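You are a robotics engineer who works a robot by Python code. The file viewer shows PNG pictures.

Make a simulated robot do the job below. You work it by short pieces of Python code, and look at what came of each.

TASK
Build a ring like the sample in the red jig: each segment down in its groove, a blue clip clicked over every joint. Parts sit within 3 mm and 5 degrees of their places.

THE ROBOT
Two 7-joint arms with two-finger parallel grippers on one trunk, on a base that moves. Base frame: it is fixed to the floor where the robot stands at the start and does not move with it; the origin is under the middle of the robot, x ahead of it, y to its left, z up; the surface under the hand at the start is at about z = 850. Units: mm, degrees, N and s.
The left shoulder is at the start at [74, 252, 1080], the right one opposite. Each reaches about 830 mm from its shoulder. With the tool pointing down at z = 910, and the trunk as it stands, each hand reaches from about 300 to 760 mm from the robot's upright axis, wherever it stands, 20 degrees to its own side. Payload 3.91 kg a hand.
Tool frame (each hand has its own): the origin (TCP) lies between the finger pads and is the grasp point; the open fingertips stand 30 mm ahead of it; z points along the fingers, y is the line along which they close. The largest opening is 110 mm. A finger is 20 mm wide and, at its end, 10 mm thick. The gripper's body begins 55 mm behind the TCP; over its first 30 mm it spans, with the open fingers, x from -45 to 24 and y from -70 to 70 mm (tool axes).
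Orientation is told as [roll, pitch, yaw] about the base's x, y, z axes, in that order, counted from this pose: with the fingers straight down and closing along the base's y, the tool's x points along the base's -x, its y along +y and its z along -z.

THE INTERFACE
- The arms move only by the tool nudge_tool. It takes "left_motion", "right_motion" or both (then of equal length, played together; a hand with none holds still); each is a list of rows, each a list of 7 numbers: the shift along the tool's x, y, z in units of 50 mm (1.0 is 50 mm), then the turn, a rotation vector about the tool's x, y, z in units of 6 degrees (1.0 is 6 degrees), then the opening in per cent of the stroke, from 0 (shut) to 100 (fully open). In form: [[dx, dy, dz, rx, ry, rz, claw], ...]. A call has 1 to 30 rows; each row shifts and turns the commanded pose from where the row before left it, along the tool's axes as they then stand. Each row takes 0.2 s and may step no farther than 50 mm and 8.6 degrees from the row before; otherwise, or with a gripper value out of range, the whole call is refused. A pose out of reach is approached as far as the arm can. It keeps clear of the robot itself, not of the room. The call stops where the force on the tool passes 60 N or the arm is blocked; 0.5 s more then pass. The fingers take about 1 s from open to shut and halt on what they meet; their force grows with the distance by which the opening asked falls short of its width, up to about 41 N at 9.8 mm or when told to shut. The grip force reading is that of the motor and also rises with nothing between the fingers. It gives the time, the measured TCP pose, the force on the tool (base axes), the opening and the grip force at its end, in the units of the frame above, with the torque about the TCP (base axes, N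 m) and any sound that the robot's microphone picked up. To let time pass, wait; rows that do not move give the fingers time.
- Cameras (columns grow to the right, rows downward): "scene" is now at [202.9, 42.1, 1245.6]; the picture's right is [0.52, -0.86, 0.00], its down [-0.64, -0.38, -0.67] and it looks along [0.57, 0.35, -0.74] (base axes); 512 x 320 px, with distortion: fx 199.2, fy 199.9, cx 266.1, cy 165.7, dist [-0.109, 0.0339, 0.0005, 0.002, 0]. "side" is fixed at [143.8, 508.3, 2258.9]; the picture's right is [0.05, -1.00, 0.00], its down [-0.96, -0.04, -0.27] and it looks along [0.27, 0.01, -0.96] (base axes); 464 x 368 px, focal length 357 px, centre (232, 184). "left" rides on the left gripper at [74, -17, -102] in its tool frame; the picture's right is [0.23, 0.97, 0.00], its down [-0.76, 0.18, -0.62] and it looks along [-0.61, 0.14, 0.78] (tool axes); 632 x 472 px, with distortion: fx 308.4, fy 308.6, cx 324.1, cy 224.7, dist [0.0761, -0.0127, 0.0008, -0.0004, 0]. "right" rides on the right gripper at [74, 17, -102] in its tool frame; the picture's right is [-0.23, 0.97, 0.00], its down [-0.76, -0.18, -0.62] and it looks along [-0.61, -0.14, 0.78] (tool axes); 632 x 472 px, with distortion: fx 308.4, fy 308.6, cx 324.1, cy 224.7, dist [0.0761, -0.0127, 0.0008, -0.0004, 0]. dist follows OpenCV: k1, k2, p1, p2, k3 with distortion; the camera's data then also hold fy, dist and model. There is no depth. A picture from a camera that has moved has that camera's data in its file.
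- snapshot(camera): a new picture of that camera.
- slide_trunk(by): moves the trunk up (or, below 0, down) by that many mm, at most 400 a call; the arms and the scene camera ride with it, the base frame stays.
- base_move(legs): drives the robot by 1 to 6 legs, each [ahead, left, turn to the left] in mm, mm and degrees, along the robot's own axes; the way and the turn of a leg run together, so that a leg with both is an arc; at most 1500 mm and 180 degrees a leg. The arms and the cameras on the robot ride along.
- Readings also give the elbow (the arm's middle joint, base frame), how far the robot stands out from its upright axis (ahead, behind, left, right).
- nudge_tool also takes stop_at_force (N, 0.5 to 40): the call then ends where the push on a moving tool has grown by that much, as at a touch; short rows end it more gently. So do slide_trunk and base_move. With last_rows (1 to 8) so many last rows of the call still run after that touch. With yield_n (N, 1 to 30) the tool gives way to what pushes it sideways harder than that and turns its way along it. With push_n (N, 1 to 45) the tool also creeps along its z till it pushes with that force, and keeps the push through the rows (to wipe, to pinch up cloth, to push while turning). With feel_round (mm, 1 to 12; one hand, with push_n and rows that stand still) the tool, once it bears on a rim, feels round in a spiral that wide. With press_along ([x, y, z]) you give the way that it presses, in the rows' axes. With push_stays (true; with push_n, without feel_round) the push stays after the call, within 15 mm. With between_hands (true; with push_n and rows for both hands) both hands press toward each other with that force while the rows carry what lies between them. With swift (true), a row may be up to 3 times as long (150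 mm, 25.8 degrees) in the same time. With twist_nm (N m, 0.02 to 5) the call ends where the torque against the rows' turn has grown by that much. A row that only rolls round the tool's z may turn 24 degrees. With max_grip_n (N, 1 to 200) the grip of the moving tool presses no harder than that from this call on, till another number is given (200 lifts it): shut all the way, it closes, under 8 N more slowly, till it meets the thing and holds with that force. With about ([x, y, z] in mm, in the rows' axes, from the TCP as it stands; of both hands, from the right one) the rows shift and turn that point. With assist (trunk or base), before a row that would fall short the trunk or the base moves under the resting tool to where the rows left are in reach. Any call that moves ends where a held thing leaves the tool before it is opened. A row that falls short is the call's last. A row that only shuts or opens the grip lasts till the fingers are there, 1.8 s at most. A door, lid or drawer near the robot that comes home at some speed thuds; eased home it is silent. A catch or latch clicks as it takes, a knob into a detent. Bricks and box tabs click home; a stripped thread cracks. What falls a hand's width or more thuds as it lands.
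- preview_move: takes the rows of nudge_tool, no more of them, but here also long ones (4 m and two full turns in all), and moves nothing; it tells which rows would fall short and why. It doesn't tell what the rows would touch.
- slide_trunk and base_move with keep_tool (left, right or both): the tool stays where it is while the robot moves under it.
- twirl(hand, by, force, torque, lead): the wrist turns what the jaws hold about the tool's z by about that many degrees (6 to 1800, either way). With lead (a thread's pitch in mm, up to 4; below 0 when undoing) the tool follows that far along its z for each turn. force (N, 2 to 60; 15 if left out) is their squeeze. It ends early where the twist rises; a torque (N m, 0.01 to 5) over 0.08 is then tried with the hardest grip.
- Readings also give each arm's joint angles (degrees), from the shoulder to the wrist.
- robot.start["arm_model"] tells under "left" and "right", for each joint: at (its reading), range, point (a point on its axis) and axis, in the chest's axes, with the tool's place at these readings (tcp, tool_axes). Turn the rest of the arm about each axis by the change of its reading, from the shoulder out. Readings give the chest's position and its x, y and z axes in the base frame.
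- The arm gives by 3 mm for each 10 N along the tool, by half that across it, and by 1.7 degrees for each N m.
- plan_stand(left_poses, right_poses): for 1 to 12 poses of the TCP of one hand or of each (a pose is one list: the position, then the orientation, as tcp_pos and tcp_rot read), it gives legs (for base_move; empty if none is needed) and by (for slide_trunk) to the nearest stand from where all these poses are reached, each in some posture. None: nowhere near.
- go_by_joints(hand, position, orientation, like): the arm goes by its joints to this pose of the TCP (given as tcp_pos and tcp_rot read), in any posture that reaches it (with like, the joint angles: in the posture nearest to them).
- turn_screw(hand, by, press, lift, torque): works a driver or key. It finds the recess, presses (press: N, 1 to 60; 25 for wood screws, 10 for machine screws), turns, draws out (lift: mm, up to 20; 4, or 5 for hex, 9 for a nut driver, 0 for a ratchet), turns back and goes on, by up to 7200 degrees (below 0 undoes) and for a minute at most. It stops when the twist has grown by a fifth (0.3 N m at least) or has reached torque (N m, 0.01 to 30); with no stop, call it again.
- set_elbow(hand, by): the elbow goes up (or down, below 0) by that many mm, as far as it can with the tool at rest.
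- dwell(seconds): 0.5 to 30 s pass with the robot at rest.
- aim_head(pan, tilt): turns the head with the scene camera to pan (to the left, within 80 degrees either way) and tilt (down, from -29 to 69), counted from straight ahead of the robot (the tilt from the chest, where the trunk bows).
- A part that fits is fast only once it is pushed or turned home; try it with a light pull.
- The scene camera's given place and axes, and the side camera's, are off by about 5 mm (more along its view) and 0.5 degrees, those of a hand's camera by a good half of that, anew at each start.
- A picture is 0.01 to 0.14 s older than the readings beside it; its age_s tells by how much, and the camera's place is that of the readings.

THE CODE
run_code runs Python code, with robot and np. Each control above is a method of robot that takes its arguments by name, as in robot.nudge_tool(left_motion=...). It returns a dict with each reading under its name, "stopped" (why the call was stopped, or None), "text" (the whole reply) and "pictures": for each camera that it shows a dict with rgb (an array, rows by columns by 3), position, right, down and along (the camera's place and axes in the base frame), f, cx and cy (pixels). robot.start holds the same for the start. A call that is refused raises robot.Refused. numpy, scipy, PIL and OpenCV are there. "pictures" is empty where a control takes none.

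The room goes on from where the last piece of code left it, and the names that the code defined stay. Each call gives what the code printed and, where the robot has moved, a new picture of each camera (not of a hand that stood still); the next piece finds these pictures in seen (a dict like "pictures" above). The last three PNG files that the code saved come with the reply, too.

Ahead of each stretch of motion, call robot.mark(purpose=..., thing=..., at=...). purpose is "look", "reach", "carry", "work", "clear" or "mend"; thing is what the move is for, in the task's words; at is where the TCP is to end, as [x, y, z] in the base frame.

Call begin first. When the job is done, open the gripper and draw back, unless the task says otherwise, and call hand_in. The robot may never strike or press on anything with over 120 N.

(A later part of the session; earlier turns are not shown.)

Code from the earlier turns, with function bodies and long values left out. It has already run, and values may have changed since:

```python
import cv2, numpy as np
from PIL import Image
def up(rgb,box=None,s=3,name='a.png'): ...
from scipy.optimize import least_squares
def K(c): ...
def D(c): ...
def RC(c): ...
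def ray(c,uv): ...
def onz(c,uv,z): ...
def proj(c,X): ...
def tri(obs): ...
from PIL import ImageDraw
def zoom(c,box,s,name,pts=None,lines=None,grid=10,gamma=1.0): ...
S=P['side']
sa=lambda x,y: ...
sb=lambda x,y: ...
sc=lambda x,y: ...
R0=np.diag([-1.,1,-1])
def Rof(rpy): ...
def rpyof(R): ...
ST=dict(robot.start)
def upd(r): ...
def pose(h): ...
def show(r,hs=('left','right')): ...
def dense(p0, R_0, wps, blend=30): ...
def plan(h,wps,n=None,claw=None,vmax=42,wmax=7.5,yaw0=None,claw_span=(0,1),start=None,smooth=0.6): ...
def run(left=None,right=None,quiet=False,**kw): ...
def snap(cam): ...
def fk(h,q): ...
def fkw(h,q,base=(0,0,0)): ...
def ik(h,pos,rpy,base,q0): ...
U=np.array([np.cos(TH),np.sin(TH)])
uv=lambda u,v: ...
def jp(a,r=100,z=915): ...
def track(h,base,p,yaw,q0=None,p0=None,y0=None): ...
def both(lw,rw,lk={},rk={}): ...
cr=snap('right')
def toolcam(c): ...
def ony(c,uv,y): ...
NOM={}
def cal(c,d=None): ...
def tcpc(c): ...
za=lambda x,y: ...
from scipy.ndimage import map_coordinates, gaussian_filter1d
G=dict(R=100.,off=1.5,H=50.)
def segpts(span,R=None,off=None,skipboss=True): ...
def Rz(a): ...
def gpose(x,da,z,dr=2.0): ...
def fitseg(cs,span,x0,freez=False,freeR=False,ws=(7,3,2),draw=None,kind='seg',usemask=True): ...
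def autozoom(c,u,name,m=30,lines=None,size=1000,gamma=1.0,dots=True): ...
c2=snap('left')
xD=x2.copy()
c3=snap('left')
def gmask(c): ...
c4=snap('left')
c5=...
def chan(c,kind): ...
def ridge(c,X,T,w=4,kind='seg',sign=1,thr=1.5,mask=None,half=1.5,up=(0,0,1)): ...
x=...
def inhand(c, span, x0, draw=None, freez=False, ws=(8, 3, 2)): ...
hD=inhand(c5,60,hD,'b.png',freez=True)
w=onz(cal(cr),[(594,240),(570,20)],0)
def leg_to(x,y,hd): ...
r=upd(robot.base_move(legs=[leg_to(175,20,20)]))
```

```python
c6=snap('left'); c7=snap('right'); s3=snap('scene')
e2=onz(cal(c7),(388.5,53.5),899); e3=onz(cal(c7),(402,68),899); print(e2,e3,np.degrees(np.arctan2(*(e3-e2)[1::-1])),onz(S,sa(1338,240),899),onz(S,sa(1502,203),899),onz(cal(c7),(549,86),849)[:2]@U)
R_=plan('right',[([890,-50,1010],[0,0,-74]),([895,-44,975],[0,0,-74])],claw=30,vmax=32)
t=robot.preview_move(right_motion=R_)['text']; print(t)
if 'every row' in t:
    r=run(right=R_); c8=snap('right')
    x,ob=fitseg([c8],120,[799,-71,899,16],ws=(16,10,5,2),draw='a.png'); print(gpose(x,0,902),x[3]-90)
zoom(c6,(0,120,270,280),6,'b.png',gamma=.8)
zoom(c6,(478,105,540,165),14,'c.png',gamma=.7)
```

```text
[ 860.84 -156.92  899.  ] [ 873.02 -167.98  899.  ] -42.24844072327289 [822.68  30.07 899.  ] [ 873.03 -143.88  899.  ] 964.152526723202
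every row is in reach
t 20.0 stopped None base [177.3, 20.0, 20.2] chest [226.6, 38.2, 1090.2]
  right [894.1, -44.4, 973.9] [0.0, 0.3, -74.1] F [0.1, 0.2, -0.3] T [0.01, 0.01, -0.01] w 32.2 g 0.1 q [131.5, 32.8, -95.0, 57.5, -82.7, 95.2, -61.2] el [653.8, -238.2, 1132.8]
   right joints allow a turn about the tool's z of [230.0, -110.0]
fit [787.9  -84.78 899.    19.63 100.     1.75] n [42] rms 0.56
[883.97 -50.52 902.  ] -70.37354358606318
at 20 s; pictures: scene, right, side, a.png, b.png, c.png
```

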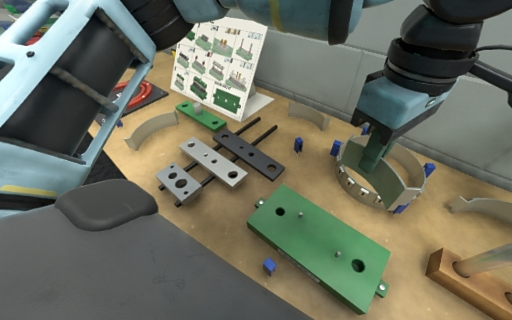

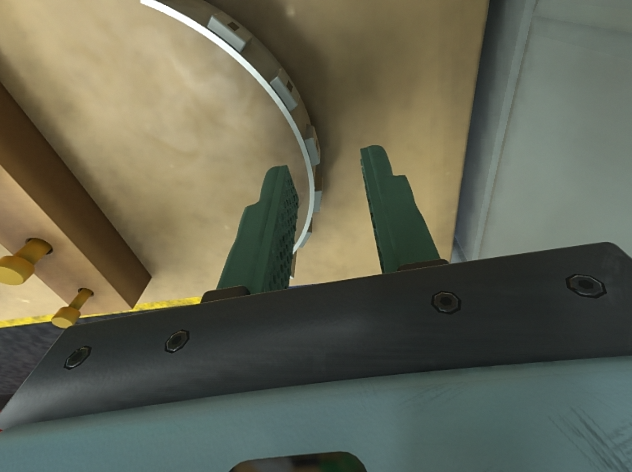

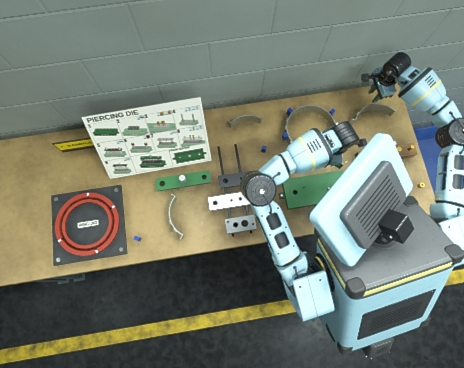

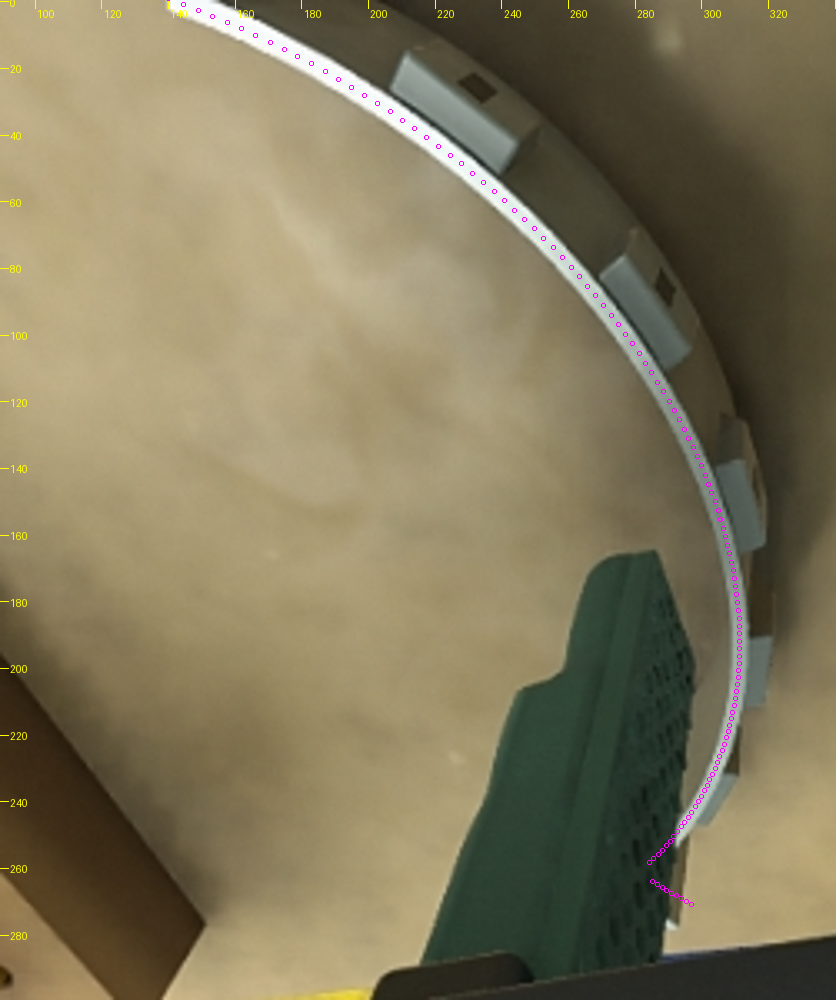

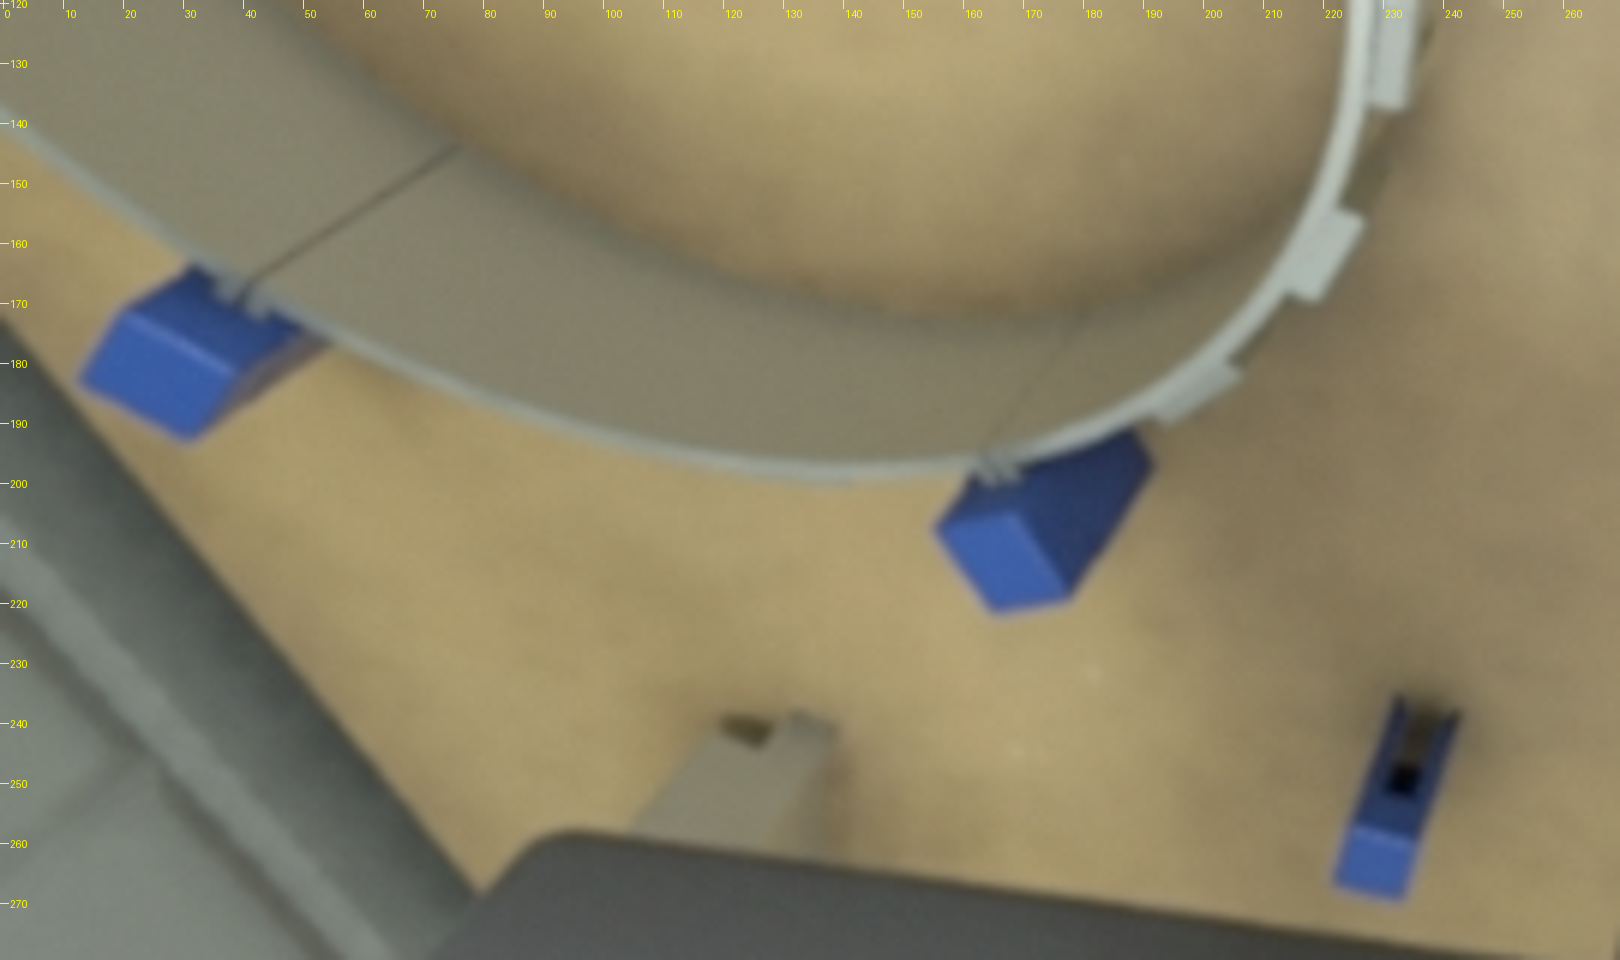

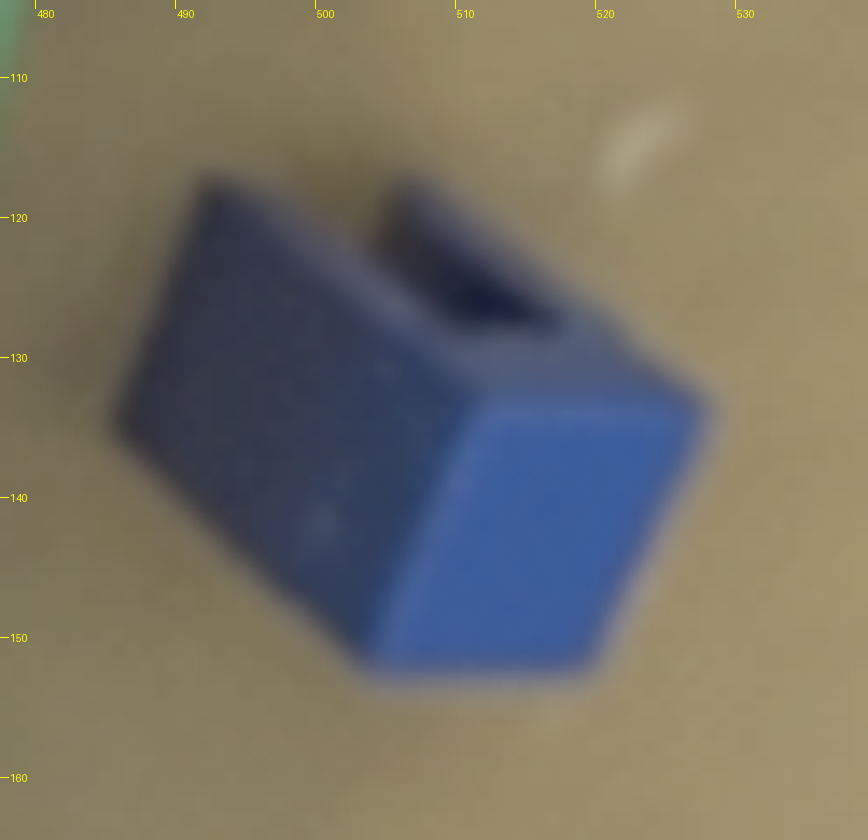

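```python
x,ob=fitseg([c7,c8],120,[788,-85,899,16],True,ws=(8,5,2),draw='a.png'); 
b=onz(cal(c8),[(211.5,15),(245,41),(277,76),(296.5,105),(312,137),(319,162)],x[2]-6)[:,:2]-x[:2]
print(np.hypot(*b.T),np.degrees(np.arctan2(b[:,1],b[:,0])))
xC=x.copy(); g=gpose(x,0,902); print(g,x[3]-90,tcpc(c8)[0])
robot.mark(purpose='reach',thing='longest segment',at=list(g))
r=run(right=plan('right',[([g[0],g[1],945],[0,0,x[3]-90]),(g,[0,0,x[3]-90])],vmax=20)); c9=snap('right'); c9['maskf']=False
x,ob=fitseg([c9],120,xC,True,ws=(8,5,2),draw='b.png'); print(gpose(x,0,902),x[3]-90,tcpc(c9)[0])
```

```text
fit [788.18 -83.94 902.02  14.16 100.     1.75] n [20, 43] rms 0.4
[106.27 106.46 106.1  105.89 106.06 106.11] [60.5  51.52 40.51 31.29 20.57 11.6 ]
[887.09 -59.   902.  ] -75.84478400011976 [895.79 -44.23 975.02]
t 21.7 stopped None base [177.3, 20.0, 20.2] chest [226.2, 37.4, 1090.9]
  right [886.4, -58.6, 903.2] [0.3, -0.3, -75.8] F [0.9, -0.5, 0.7] T [0.0, -0.01, 0.0] w 32.2 g 0.0 q [127.0, 37.2, -98.5, 64.8, -84.0, 87.4, -57.2] el [653.2, -262.6, 1106.1]
   right joints allow a turn about the tool's z of [230.0, -110.0]
fit [798.63 -79.39 899.81   8.4  100.     1.75] n [1] rms 0.0
[899.53 -64.49 902.  ] -81.60121578146214 [887.66 -59.75 904.11]
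at 22 s; pictures: scene, right, side, a.png, b.png
```

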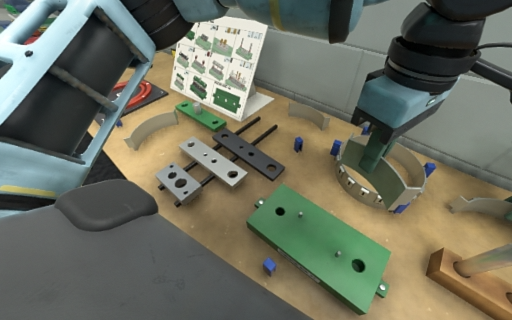

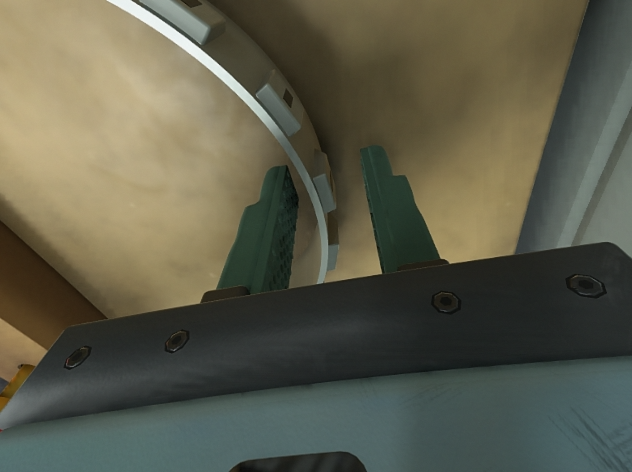

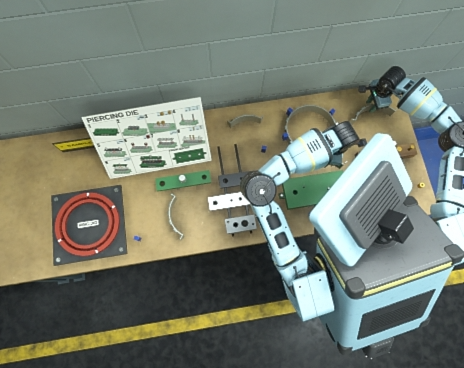

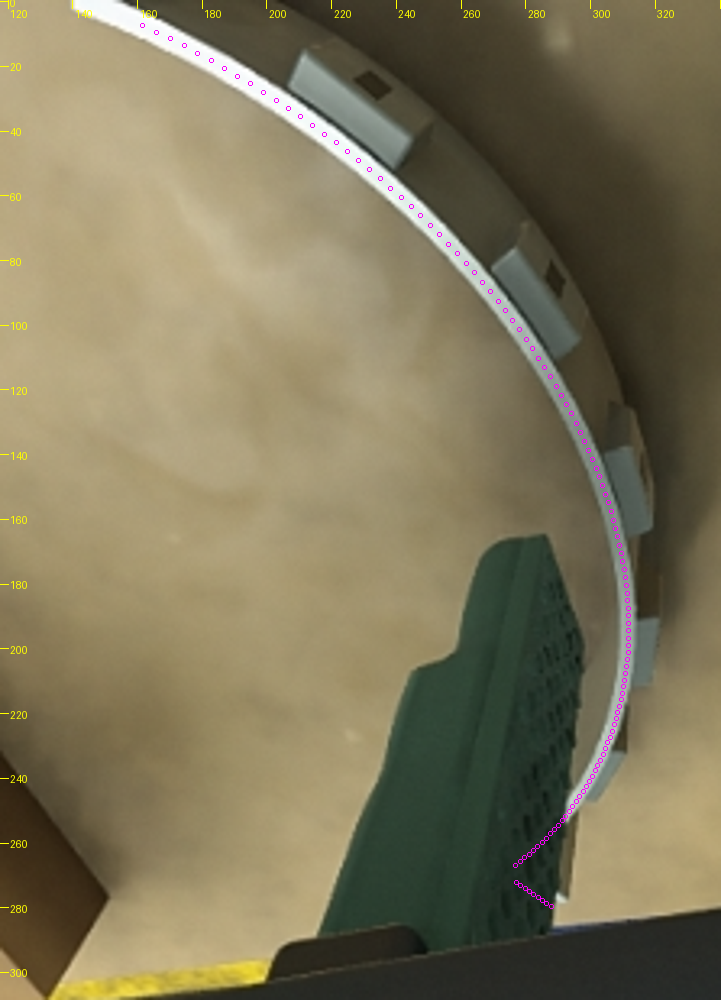

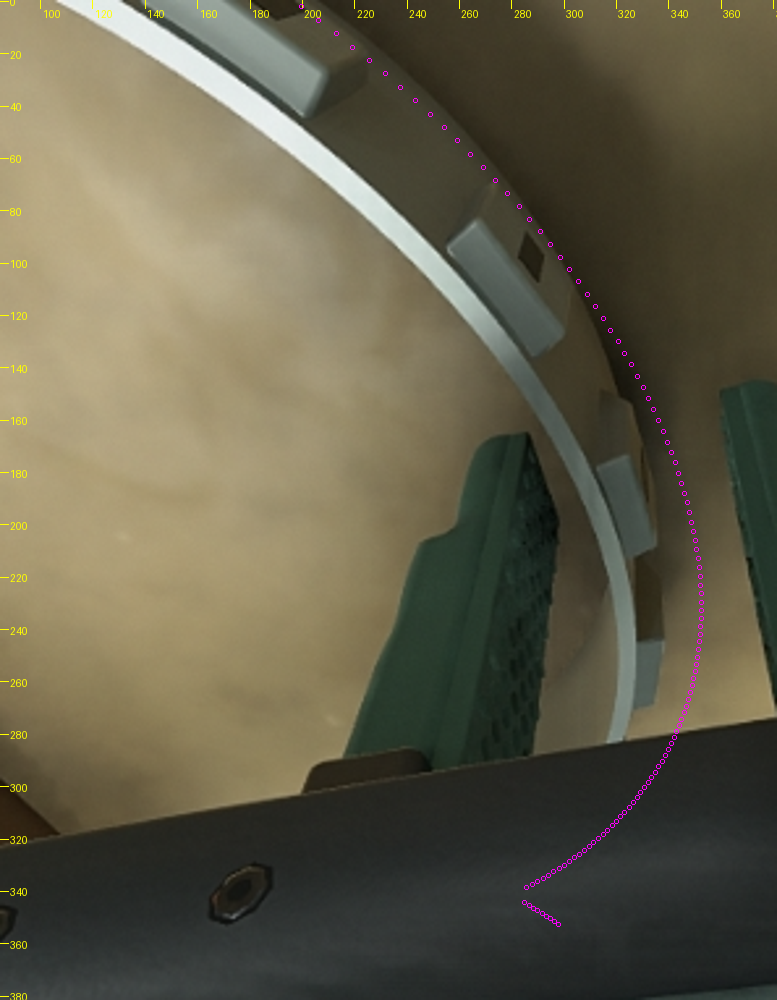

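```python
A8=[(245,41),(277,76),(296.5,105),(312,137),(319,162),(321,190)]; A9=[(209,29),(267,84),(300,127.5),(324.5,173),(335.5,207),(338,243)]
for a,b in zip(A8,A9): print(tri([(cal(c8),a),(cal(c9),b)]))
def bosspt(a,sg,dz=-6,r=105.7,hw=8.3):
    t=np.radians(a); return np.array([r*np.cos(t)-sg*hw*np.sin(t),r*np.sin(t)+sg*hw*np.cos(t),dz])
BP=np.array([bosspt(40,-1),bosspt(20,1),bosspt(20,-1),bosspt(0,1),bosspt(0,-1),bosspt(-20,1)])
for c,A in((c8,A8),(c9,A9)):
    s=least_squares(lambda y:(proj(cal(c),BP@Rz(y[3]).T+y[:3])-A).ravel(),xC[:4]); print(s.x,s.fun.round(1))
    x,ob=fitseg([c],120,s.x,True,ws=(5,3,2),draw='b.png'); print(gpose(np.r_[s.x,100],0,902))
print(tcpc(c9)[0])
```

```text
(array([856.26,   0.29, 905.82]), [array([-0.2,  1.7]), array([ 0.2, -3.2])])
(array([872.14,  -8.18, 923.52]), [array([-0.4, -0.6]), array([0.8, 1.1])])
(array([877.78, -30.2 , 892.27]), [array([-1.1,  0.1]), array([ 1.8, -0.2])])
(array([886.79, -49.44, 889.92]), [array([-1. ,  0.3]), array([ 1.4, -0.4])])
(array([891.69, -65.13, 891.4 ]), [array([-0.7,  0.2]), array([ 1.1, -0.3])])
(array([893.72, -85.86, 891.65]), [array([-0.7,  0.2]), array([ 1. , -0.3])])
[788.06 -83.47 902.12  15.77] [-0.1  0.4  0.2 -0.1 -0.  -0.9  0.1  0.2 -0.1  0.3 -0.1  0.1]
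fit [788.02 -84.06 901.21  15.88 100.     1.75] n [41] rms 0.07
[886.22 -55.75 902.  ]
[787.17 -85.38 900.01  16.4 ] [ 0.1 -0.2  0.1  0.5 -0.3 -0.7  0.2  0.5 -0.4  0.1  0.3 -0.2]
fit [795.16 -81.74 898.28  15.4  100.     1.75] n [1] rms 0.0
[885.02 -56.58 902.  ]
[887.66 -59.75 904.11]
at 22 s; pictures: b.png
```

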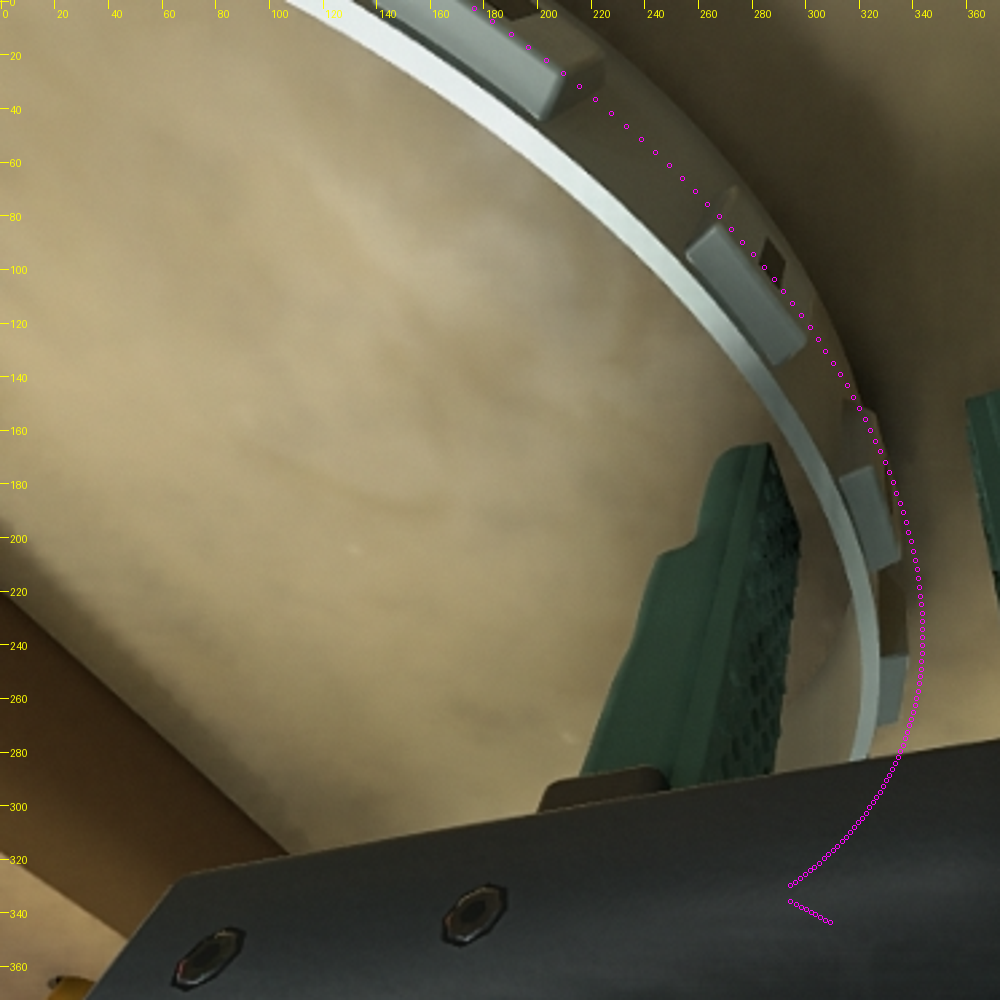

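```python
def fitseg(cs,span,x0,freez=False,freeR=False,ws=(7,3,2),draw=None,kind='seg',pts=None,quiet=False):
    x=np.r_[np.array(x0[:4],float),G['R'],G['off']]
    for w in list(ws)+[ws[-1]]*2:
        xi=x.copy(); X,T=segpts(span,x[4],x[5]); M=Rz(x[3])
        ob=[ridge(cal(c),X@M.T+x[:3],T@M.T,w,kind=kind,mask=gmask(c)) for c in cs]
        def f(y):
            X,_=segpts(span,y[4],y[5]); W=X@Rz(y[3]).T+y[:3]
            e=[((proj(cal(c),W[o[:,0].astype(int)])-o[:,1:3])*o[:,3:5]).sum(1) for c,o in zip(cs,ob)]
            if pts: e.append((proj(cal(cs[-1]),pts[0]@Rz(y[3]).T+y[:3])-pts[1]).ravel())
            return np.r_[np.concatenate(e),(y-xi)*np.array([.1,.1,(0.15 if w<6 else 2) if freez else 100,.5,0.1 if freeR else 100,0.5 if freeR else 100])]
        def fr(y):
            e=f(y); a=e[:-6]; e[:-6]=np.sign(a)*np.sqrt(2*0.09*(np.sqrt(1+a*a/0.09)-1)); return e
        s=least_squares(fr,x); x=s.x
    e=f(x)[:-6]; nf=[int((o[:,0]>=len(X)-18).sum()) for o in ob]
    if not quiet: print('fit',x,'n',[len(o) for o in ob],'flange',nf,'med',np.median(abs(e)).round(2))
    if draw:
        X,_=segpts(span,x[4],x[5],False); X=np.r_[X,[bosspt(a,s_) for a in np.arange(-span/2+20,span/2-19,20) for s_ in(-1,1)]]
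        u=proj(cal(cs[-1]),X@Rz(x[3]).T+x[:3]); autozoom(cs[-1],u,draw)
    return x,ob
p,Rr=pose('right')
rows=plan('right',[(p+[-2.2,3.0,-1],[0,0,-74])],n=2,claw=18)+[[0,0,0,0,0,0,0]]
r=run(right=rows); c10=snap('right'); c10['maskf']=False
hC=inhand(c10,120,[0,-102,-3,90],draw='a.png',freez=True)
if 3<r['right_width']<12:
    robot.mark(purpose='carry',thing='longest segment',at=[380,1180,910])
    p,Rr=pose('right')
    r=run(right=plan('right',[([p[0]-3,p[1],990],[0,0,-74]),([840,-90,1085],[0,0,-60]),([640,-150,1095],[0,0,-15])],vmax=38)); c11=snap('right'); c11['maskf']=False
    hC=inhand(c11,120,hC,draw='b.png',freez=True)
```

```text
t 22.8 stopped None base [177.3, 20.0, 20.2] chest [226.2, 37.3, 1090.9]
  right [885.0, -55.2, 902.2] [0.0, 0.2, -74.3] F [-0.7, 0.0, 0.3] T [-0.03, -0.09, 0.0] w 8.5 g 41.4 q [126.7, 37.0, -98.2, 64.7, -83.8, 87.4, -58.5] el [654.9, -263.3, 1105.2]
   right joints allow a turn about the tool's z of [230.0, -110.0]
fit [  -1.15 -101.82   -2.44   90.    100.      1.75] n [24] flange [0] med 0.04
t 25.8 stopped None base [177.3, 20.0, 20.2] chest [226.7, 38.6, 1091.6]
  right [642.6, -151.3, 1098.9] [0.0, 0.0, -14.9] F [0.3, 0.0, -4.7] T [0.09, -0.02, 0.01] w 8.5 g 40.7 q [149.8, 66.4, -83.9, 118.8, -62.8, 112.1, -86.7] el [562.1, -419.2, 1161.3]
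   right joints allow a turn about the tool's z of [260.0, -80.0]
fit [  -1.17 -101.89   -2.6    90.    100.      1.75] n [24] flange [0] med 0.02
at 26 s; pictures: scene, right, side, a.png, b.png
```

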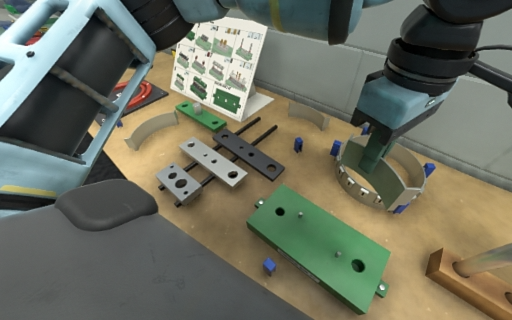

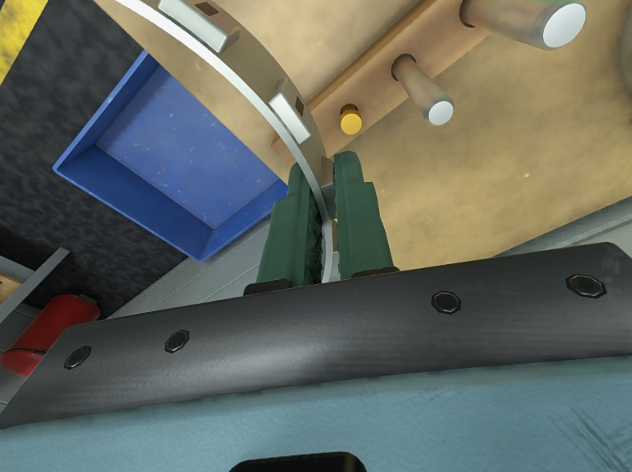

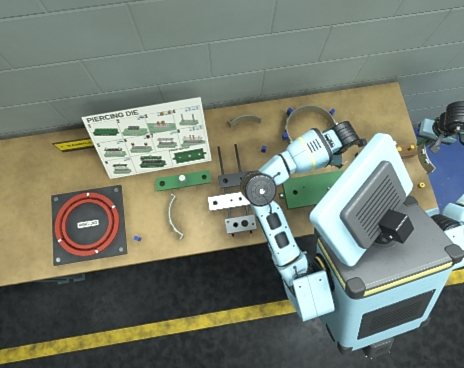

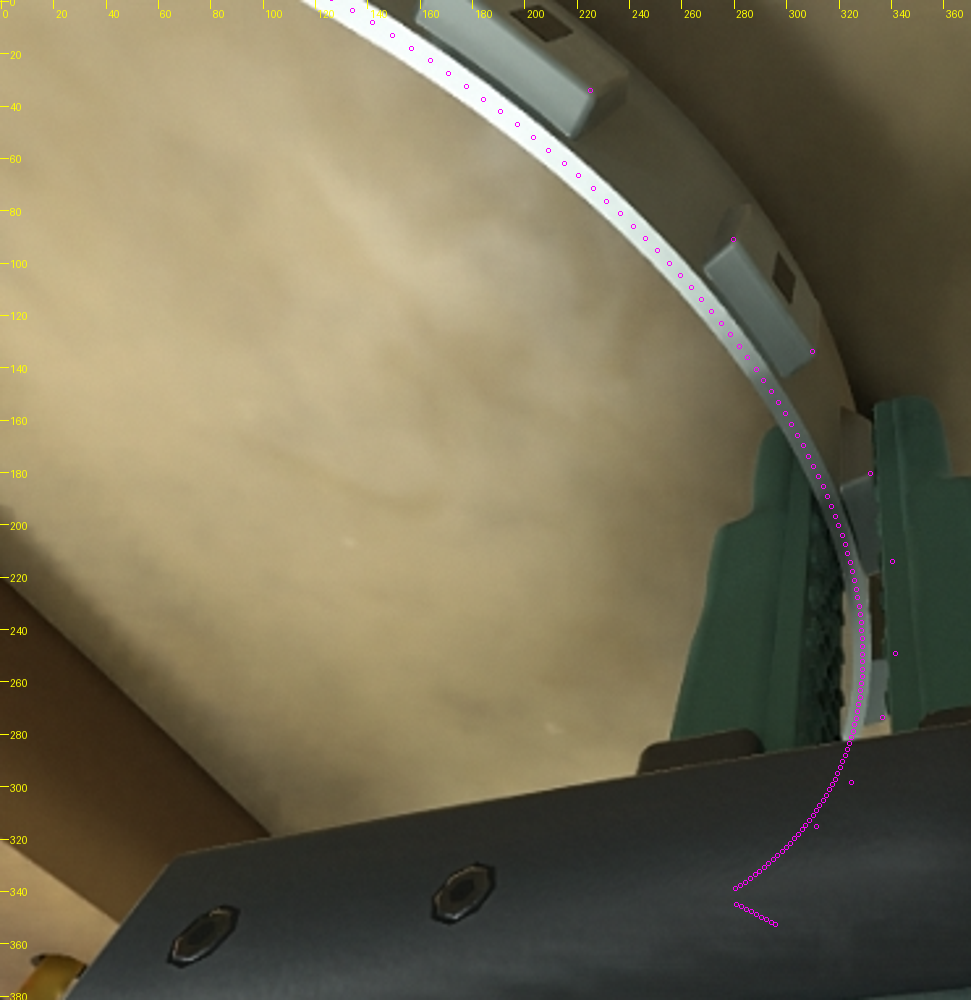

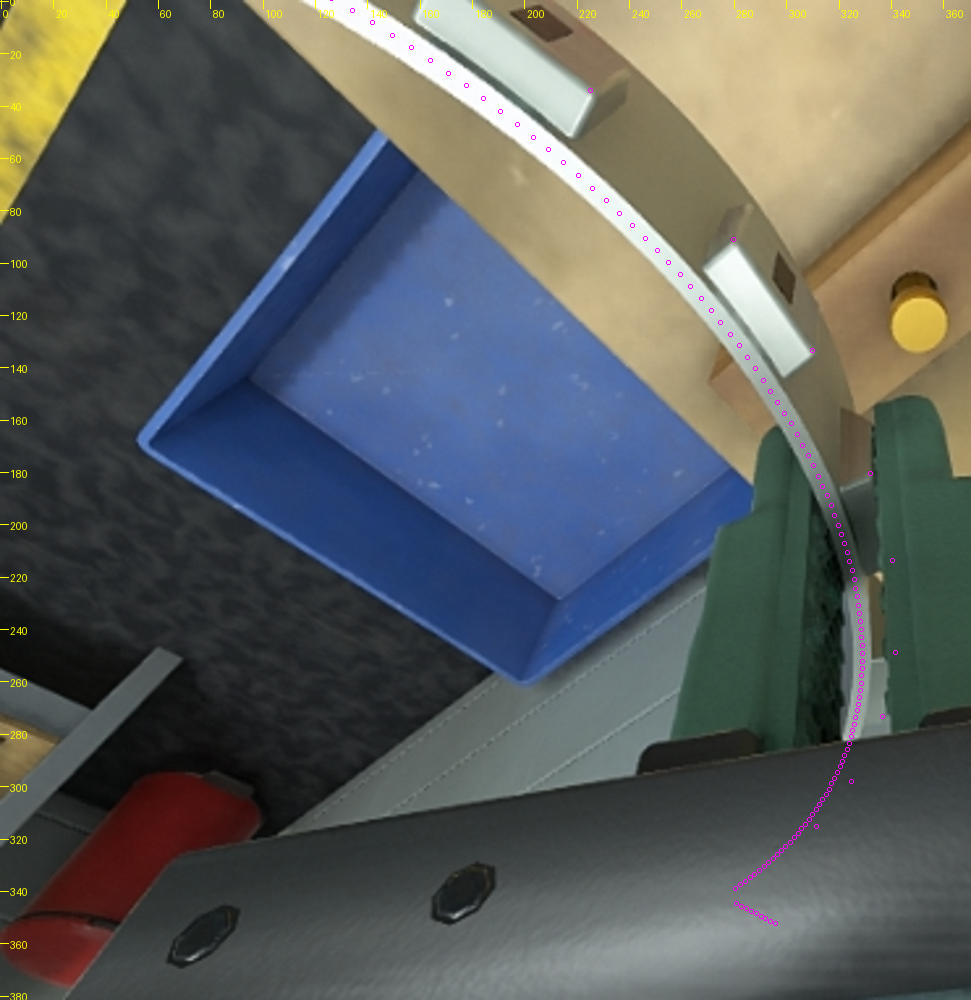

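```python
robot.mark(purpose='carry',thing='shortest and longest segment to the red jig',at=[441,1068,910])
b=uv(100,995)
r=upd(robot.base_move(legs=[leg_to(b[0],b[1],12.1)])); show(r)
j1=snap('left'); j1r=snap('right'); s4=snap('scene')
zoom(j1,(0,0,632,330),2.8,'a.png',grid=20)
```

```text
straight [  65.9  1013.43] arc [  -5.85 1016.4 ]
t 35.1 stopped None base [-122.6, 1006.7, 12.2] chest [-66.4, 1020.2, 1090.8]
  left [306.1, 1112.9, 1060.6] [-0.5, 0.1, 77.3] F [-0.4, 0.2, -1.8] T [0.03, -0.07, -0.01] w 8.2 g 40.7 q [147.1, 15.1, -91.4, 96.8, 115.4, -92.1, 146.7] el [170.2, 1391.0, 1224.5]
  right [320.8, 778.8, 1097.5] [-0.2, 0.0, -22.4] F [-0.6, -0.2, -3.3] T [0.07, -0.02, -0.04] w 8.5 g 41.0 q [149.7, 66.3, -83.9, 118.8, -62.8, 112.0, -86.6] el [204.0, 523.3, 1161.6]
at 35 s; pictures: scene, right, left, side, a.png
```

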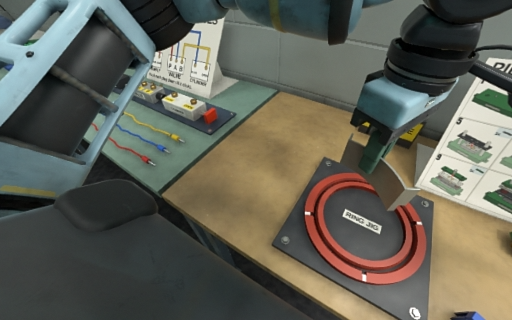

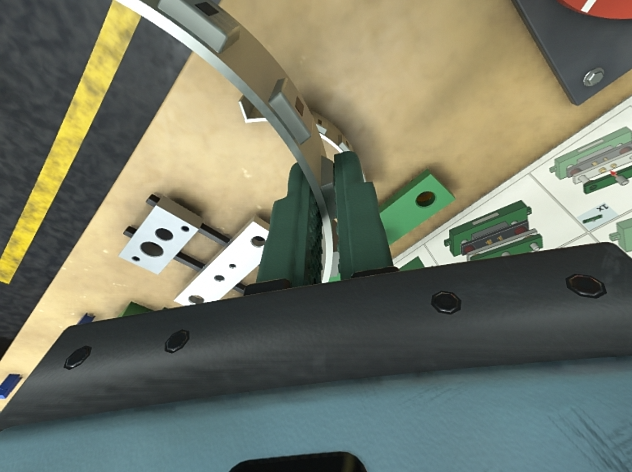

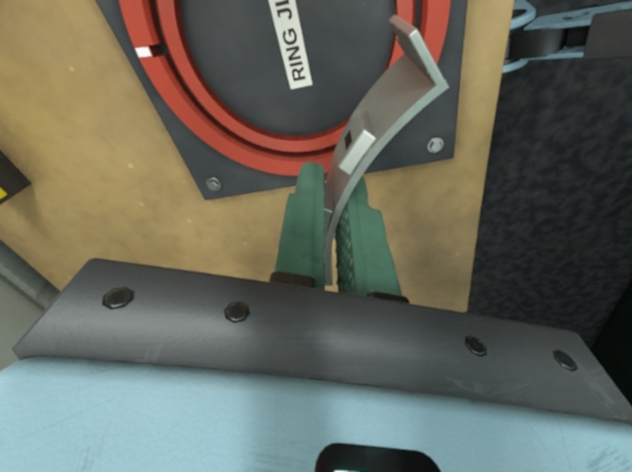

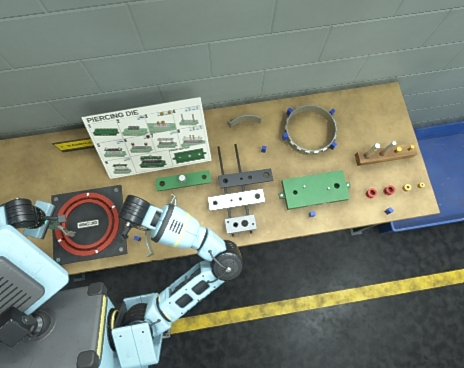

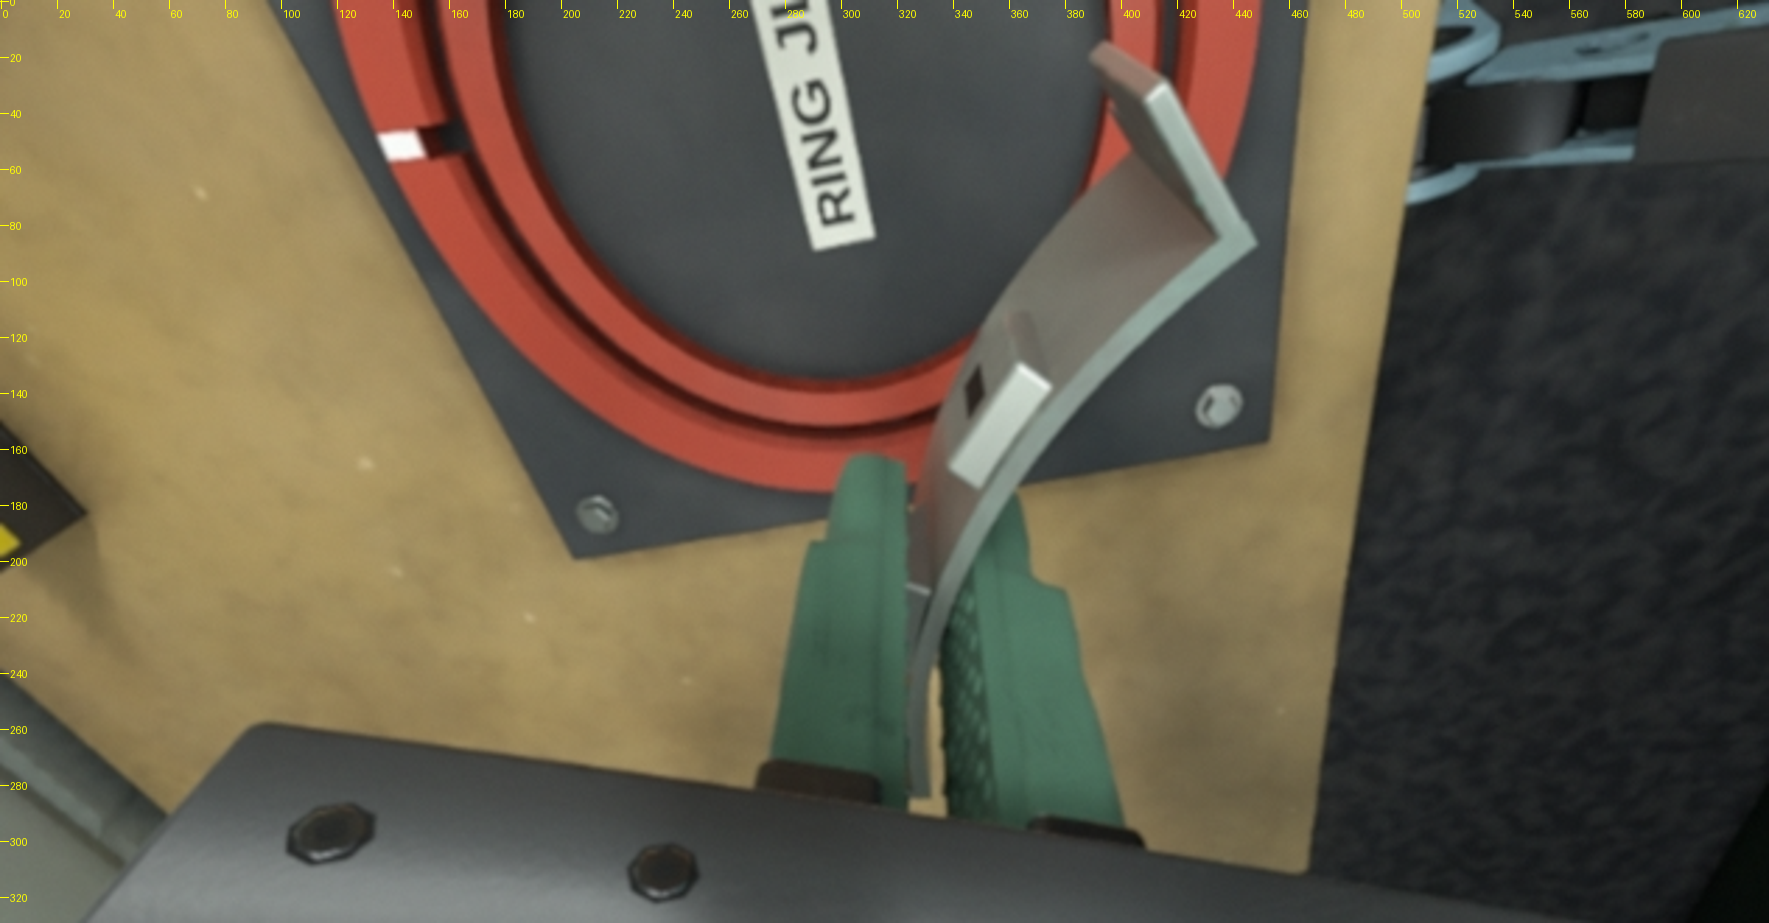

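```python
def edge(c,X,T,N,w,kind,sign,mask=None,thr=3):
    # N: world direction across the edge; sign +1 if the feature rises along N
    im=chan(c,kind); u=proj(c,X); t=proj(c,X+T*0.5)-u; t/=np.linalg.norm(t,axis=1)[:,None]; n=np.c_[-t[:,1],t[:,0]]
    n*=np.sign(((proj(c,X+N*0.5)-u)*n).sum(1))[:,None]; out=[]; s=np.arange(-int((w+2)*4),int((w+2)*4)+1)/4
    dep=(X-c['position'])@c['along']/np.linalg.norm(X-c['position'],axis=1)
    for i in range(len(X)):
        q=u[i]+s[:,None]*n[i]
        if dep[i]<0.5 or q.min()<1 or q[:,0].max()>im.shape[1]-2 or q[:,1].max()>im.shape[0]-2: continue
        if mask is not None and mask[q[:,1].astype(int),q[:,0].astype(int)].any(): continue
        pr=np.mean([map_coordinates(im,[q[:,1]+k*t[i,1],q[:,0]+k*t[i,0]],order=1) for k in(-.7,0,.7)],0)
        g=sign*gaussian_filter1d(pr,2,order=1)*4; j=np.argmax(np.where(abs(s)<=w,g,-1e9))
        if g[j]<thr: continue
        sl=slice(max(j-5,0),j+6); ww=np.clip(g[sl]-0.5*g[j],0,None); a=(s[sl]*ww).sum()/ww.sum()
        out.append((i,*(u[i]+a*n[i]),*n[i],g[j]))
    return np.array(out).reshape(-1,6)
def rect(c,cen,z,half,name,sc=4,circ=(),angs=(),org=None):
    org=cen if org is None else org
    n=int(2*half*sc); gx,gy=np.meshgrid(np.arange(n),np.arange(n)); X=np.c_[org[0]+half-(gy.ravel()+.5)/sc,org[1]+half-(gx.ravel()+.5)/sc,np.full(n*n,z)]
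    u=proj(c,X).astype(np.float32); bad=(X-c['position'])@c['along']/np.linalg.norm(X-c['position'],axis=1)<0.5; u[bad]=-10
    im=Image.fromarray(cv2.remap(c['rgb'],u[:,0].reshape(n,n),u[:,1].reshape(n,n),cv2.INTER_CUBIC)); d=ImageDraw.Draw(im)
    f=lambda r,a:((org[1]+half-cen[1]-r*np.sin(np.radians(a)))*sc,(org[0]+half-cen[0]-r*np.cos(np.radians(a)))*sc)
    for r in circ:
        for a in range(0,360,2): d.line([f(r,a),f(r,a+.7)],fill=(0,255,0))
    for a in angs: d.line([f(80,a),f(135,a)],fill=(0,255,255))
    im.save(name)
def polar(c,cen,z,a0,a1,rs):
    A,Rr=np.meshgrid(np.radians(np.linspace(a0,a1,40)),rs); X=np.c_[cen[0]+(Rr*np.cos(A)).ravel(),cen[1]+(Rr*np.sin(A)).ravel(),np.full(A.size,z)]
    u=proj(c,X); return map_coordinates(chan(c,'r'),[u[:,1],u[:,0]],order=1).reshape(A.shape).mean(1)
e=onz(cal(j1),np.array([(338,10),(378,135),(470,300),(620,440),(800,491),(1258,10),(1228,170)])/2.8-.5,868)[:,:2]
s=least_squares(lambda y:np.hypot(*(e-y[:2]).T)-y[2],[340,1090,120]); print(s.x,s.fun)
rect(cal(j1),s.x[:2],868,135,'a.png',circ=(100,))
rect(s4,s.x[:2],868,135,'b.png',circ=(100,),angs=(7,127,207,307))
zoom(j1,(115,20,205,90),14,'c.png',gamma=.7)
```

```text
[ 338.5  1079.53  124.75] [-0.49 -0.62  0.5   2.19 -2.05  0.08  0.39]
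at 35 s; pictures: a.png, b.png, c.png
```

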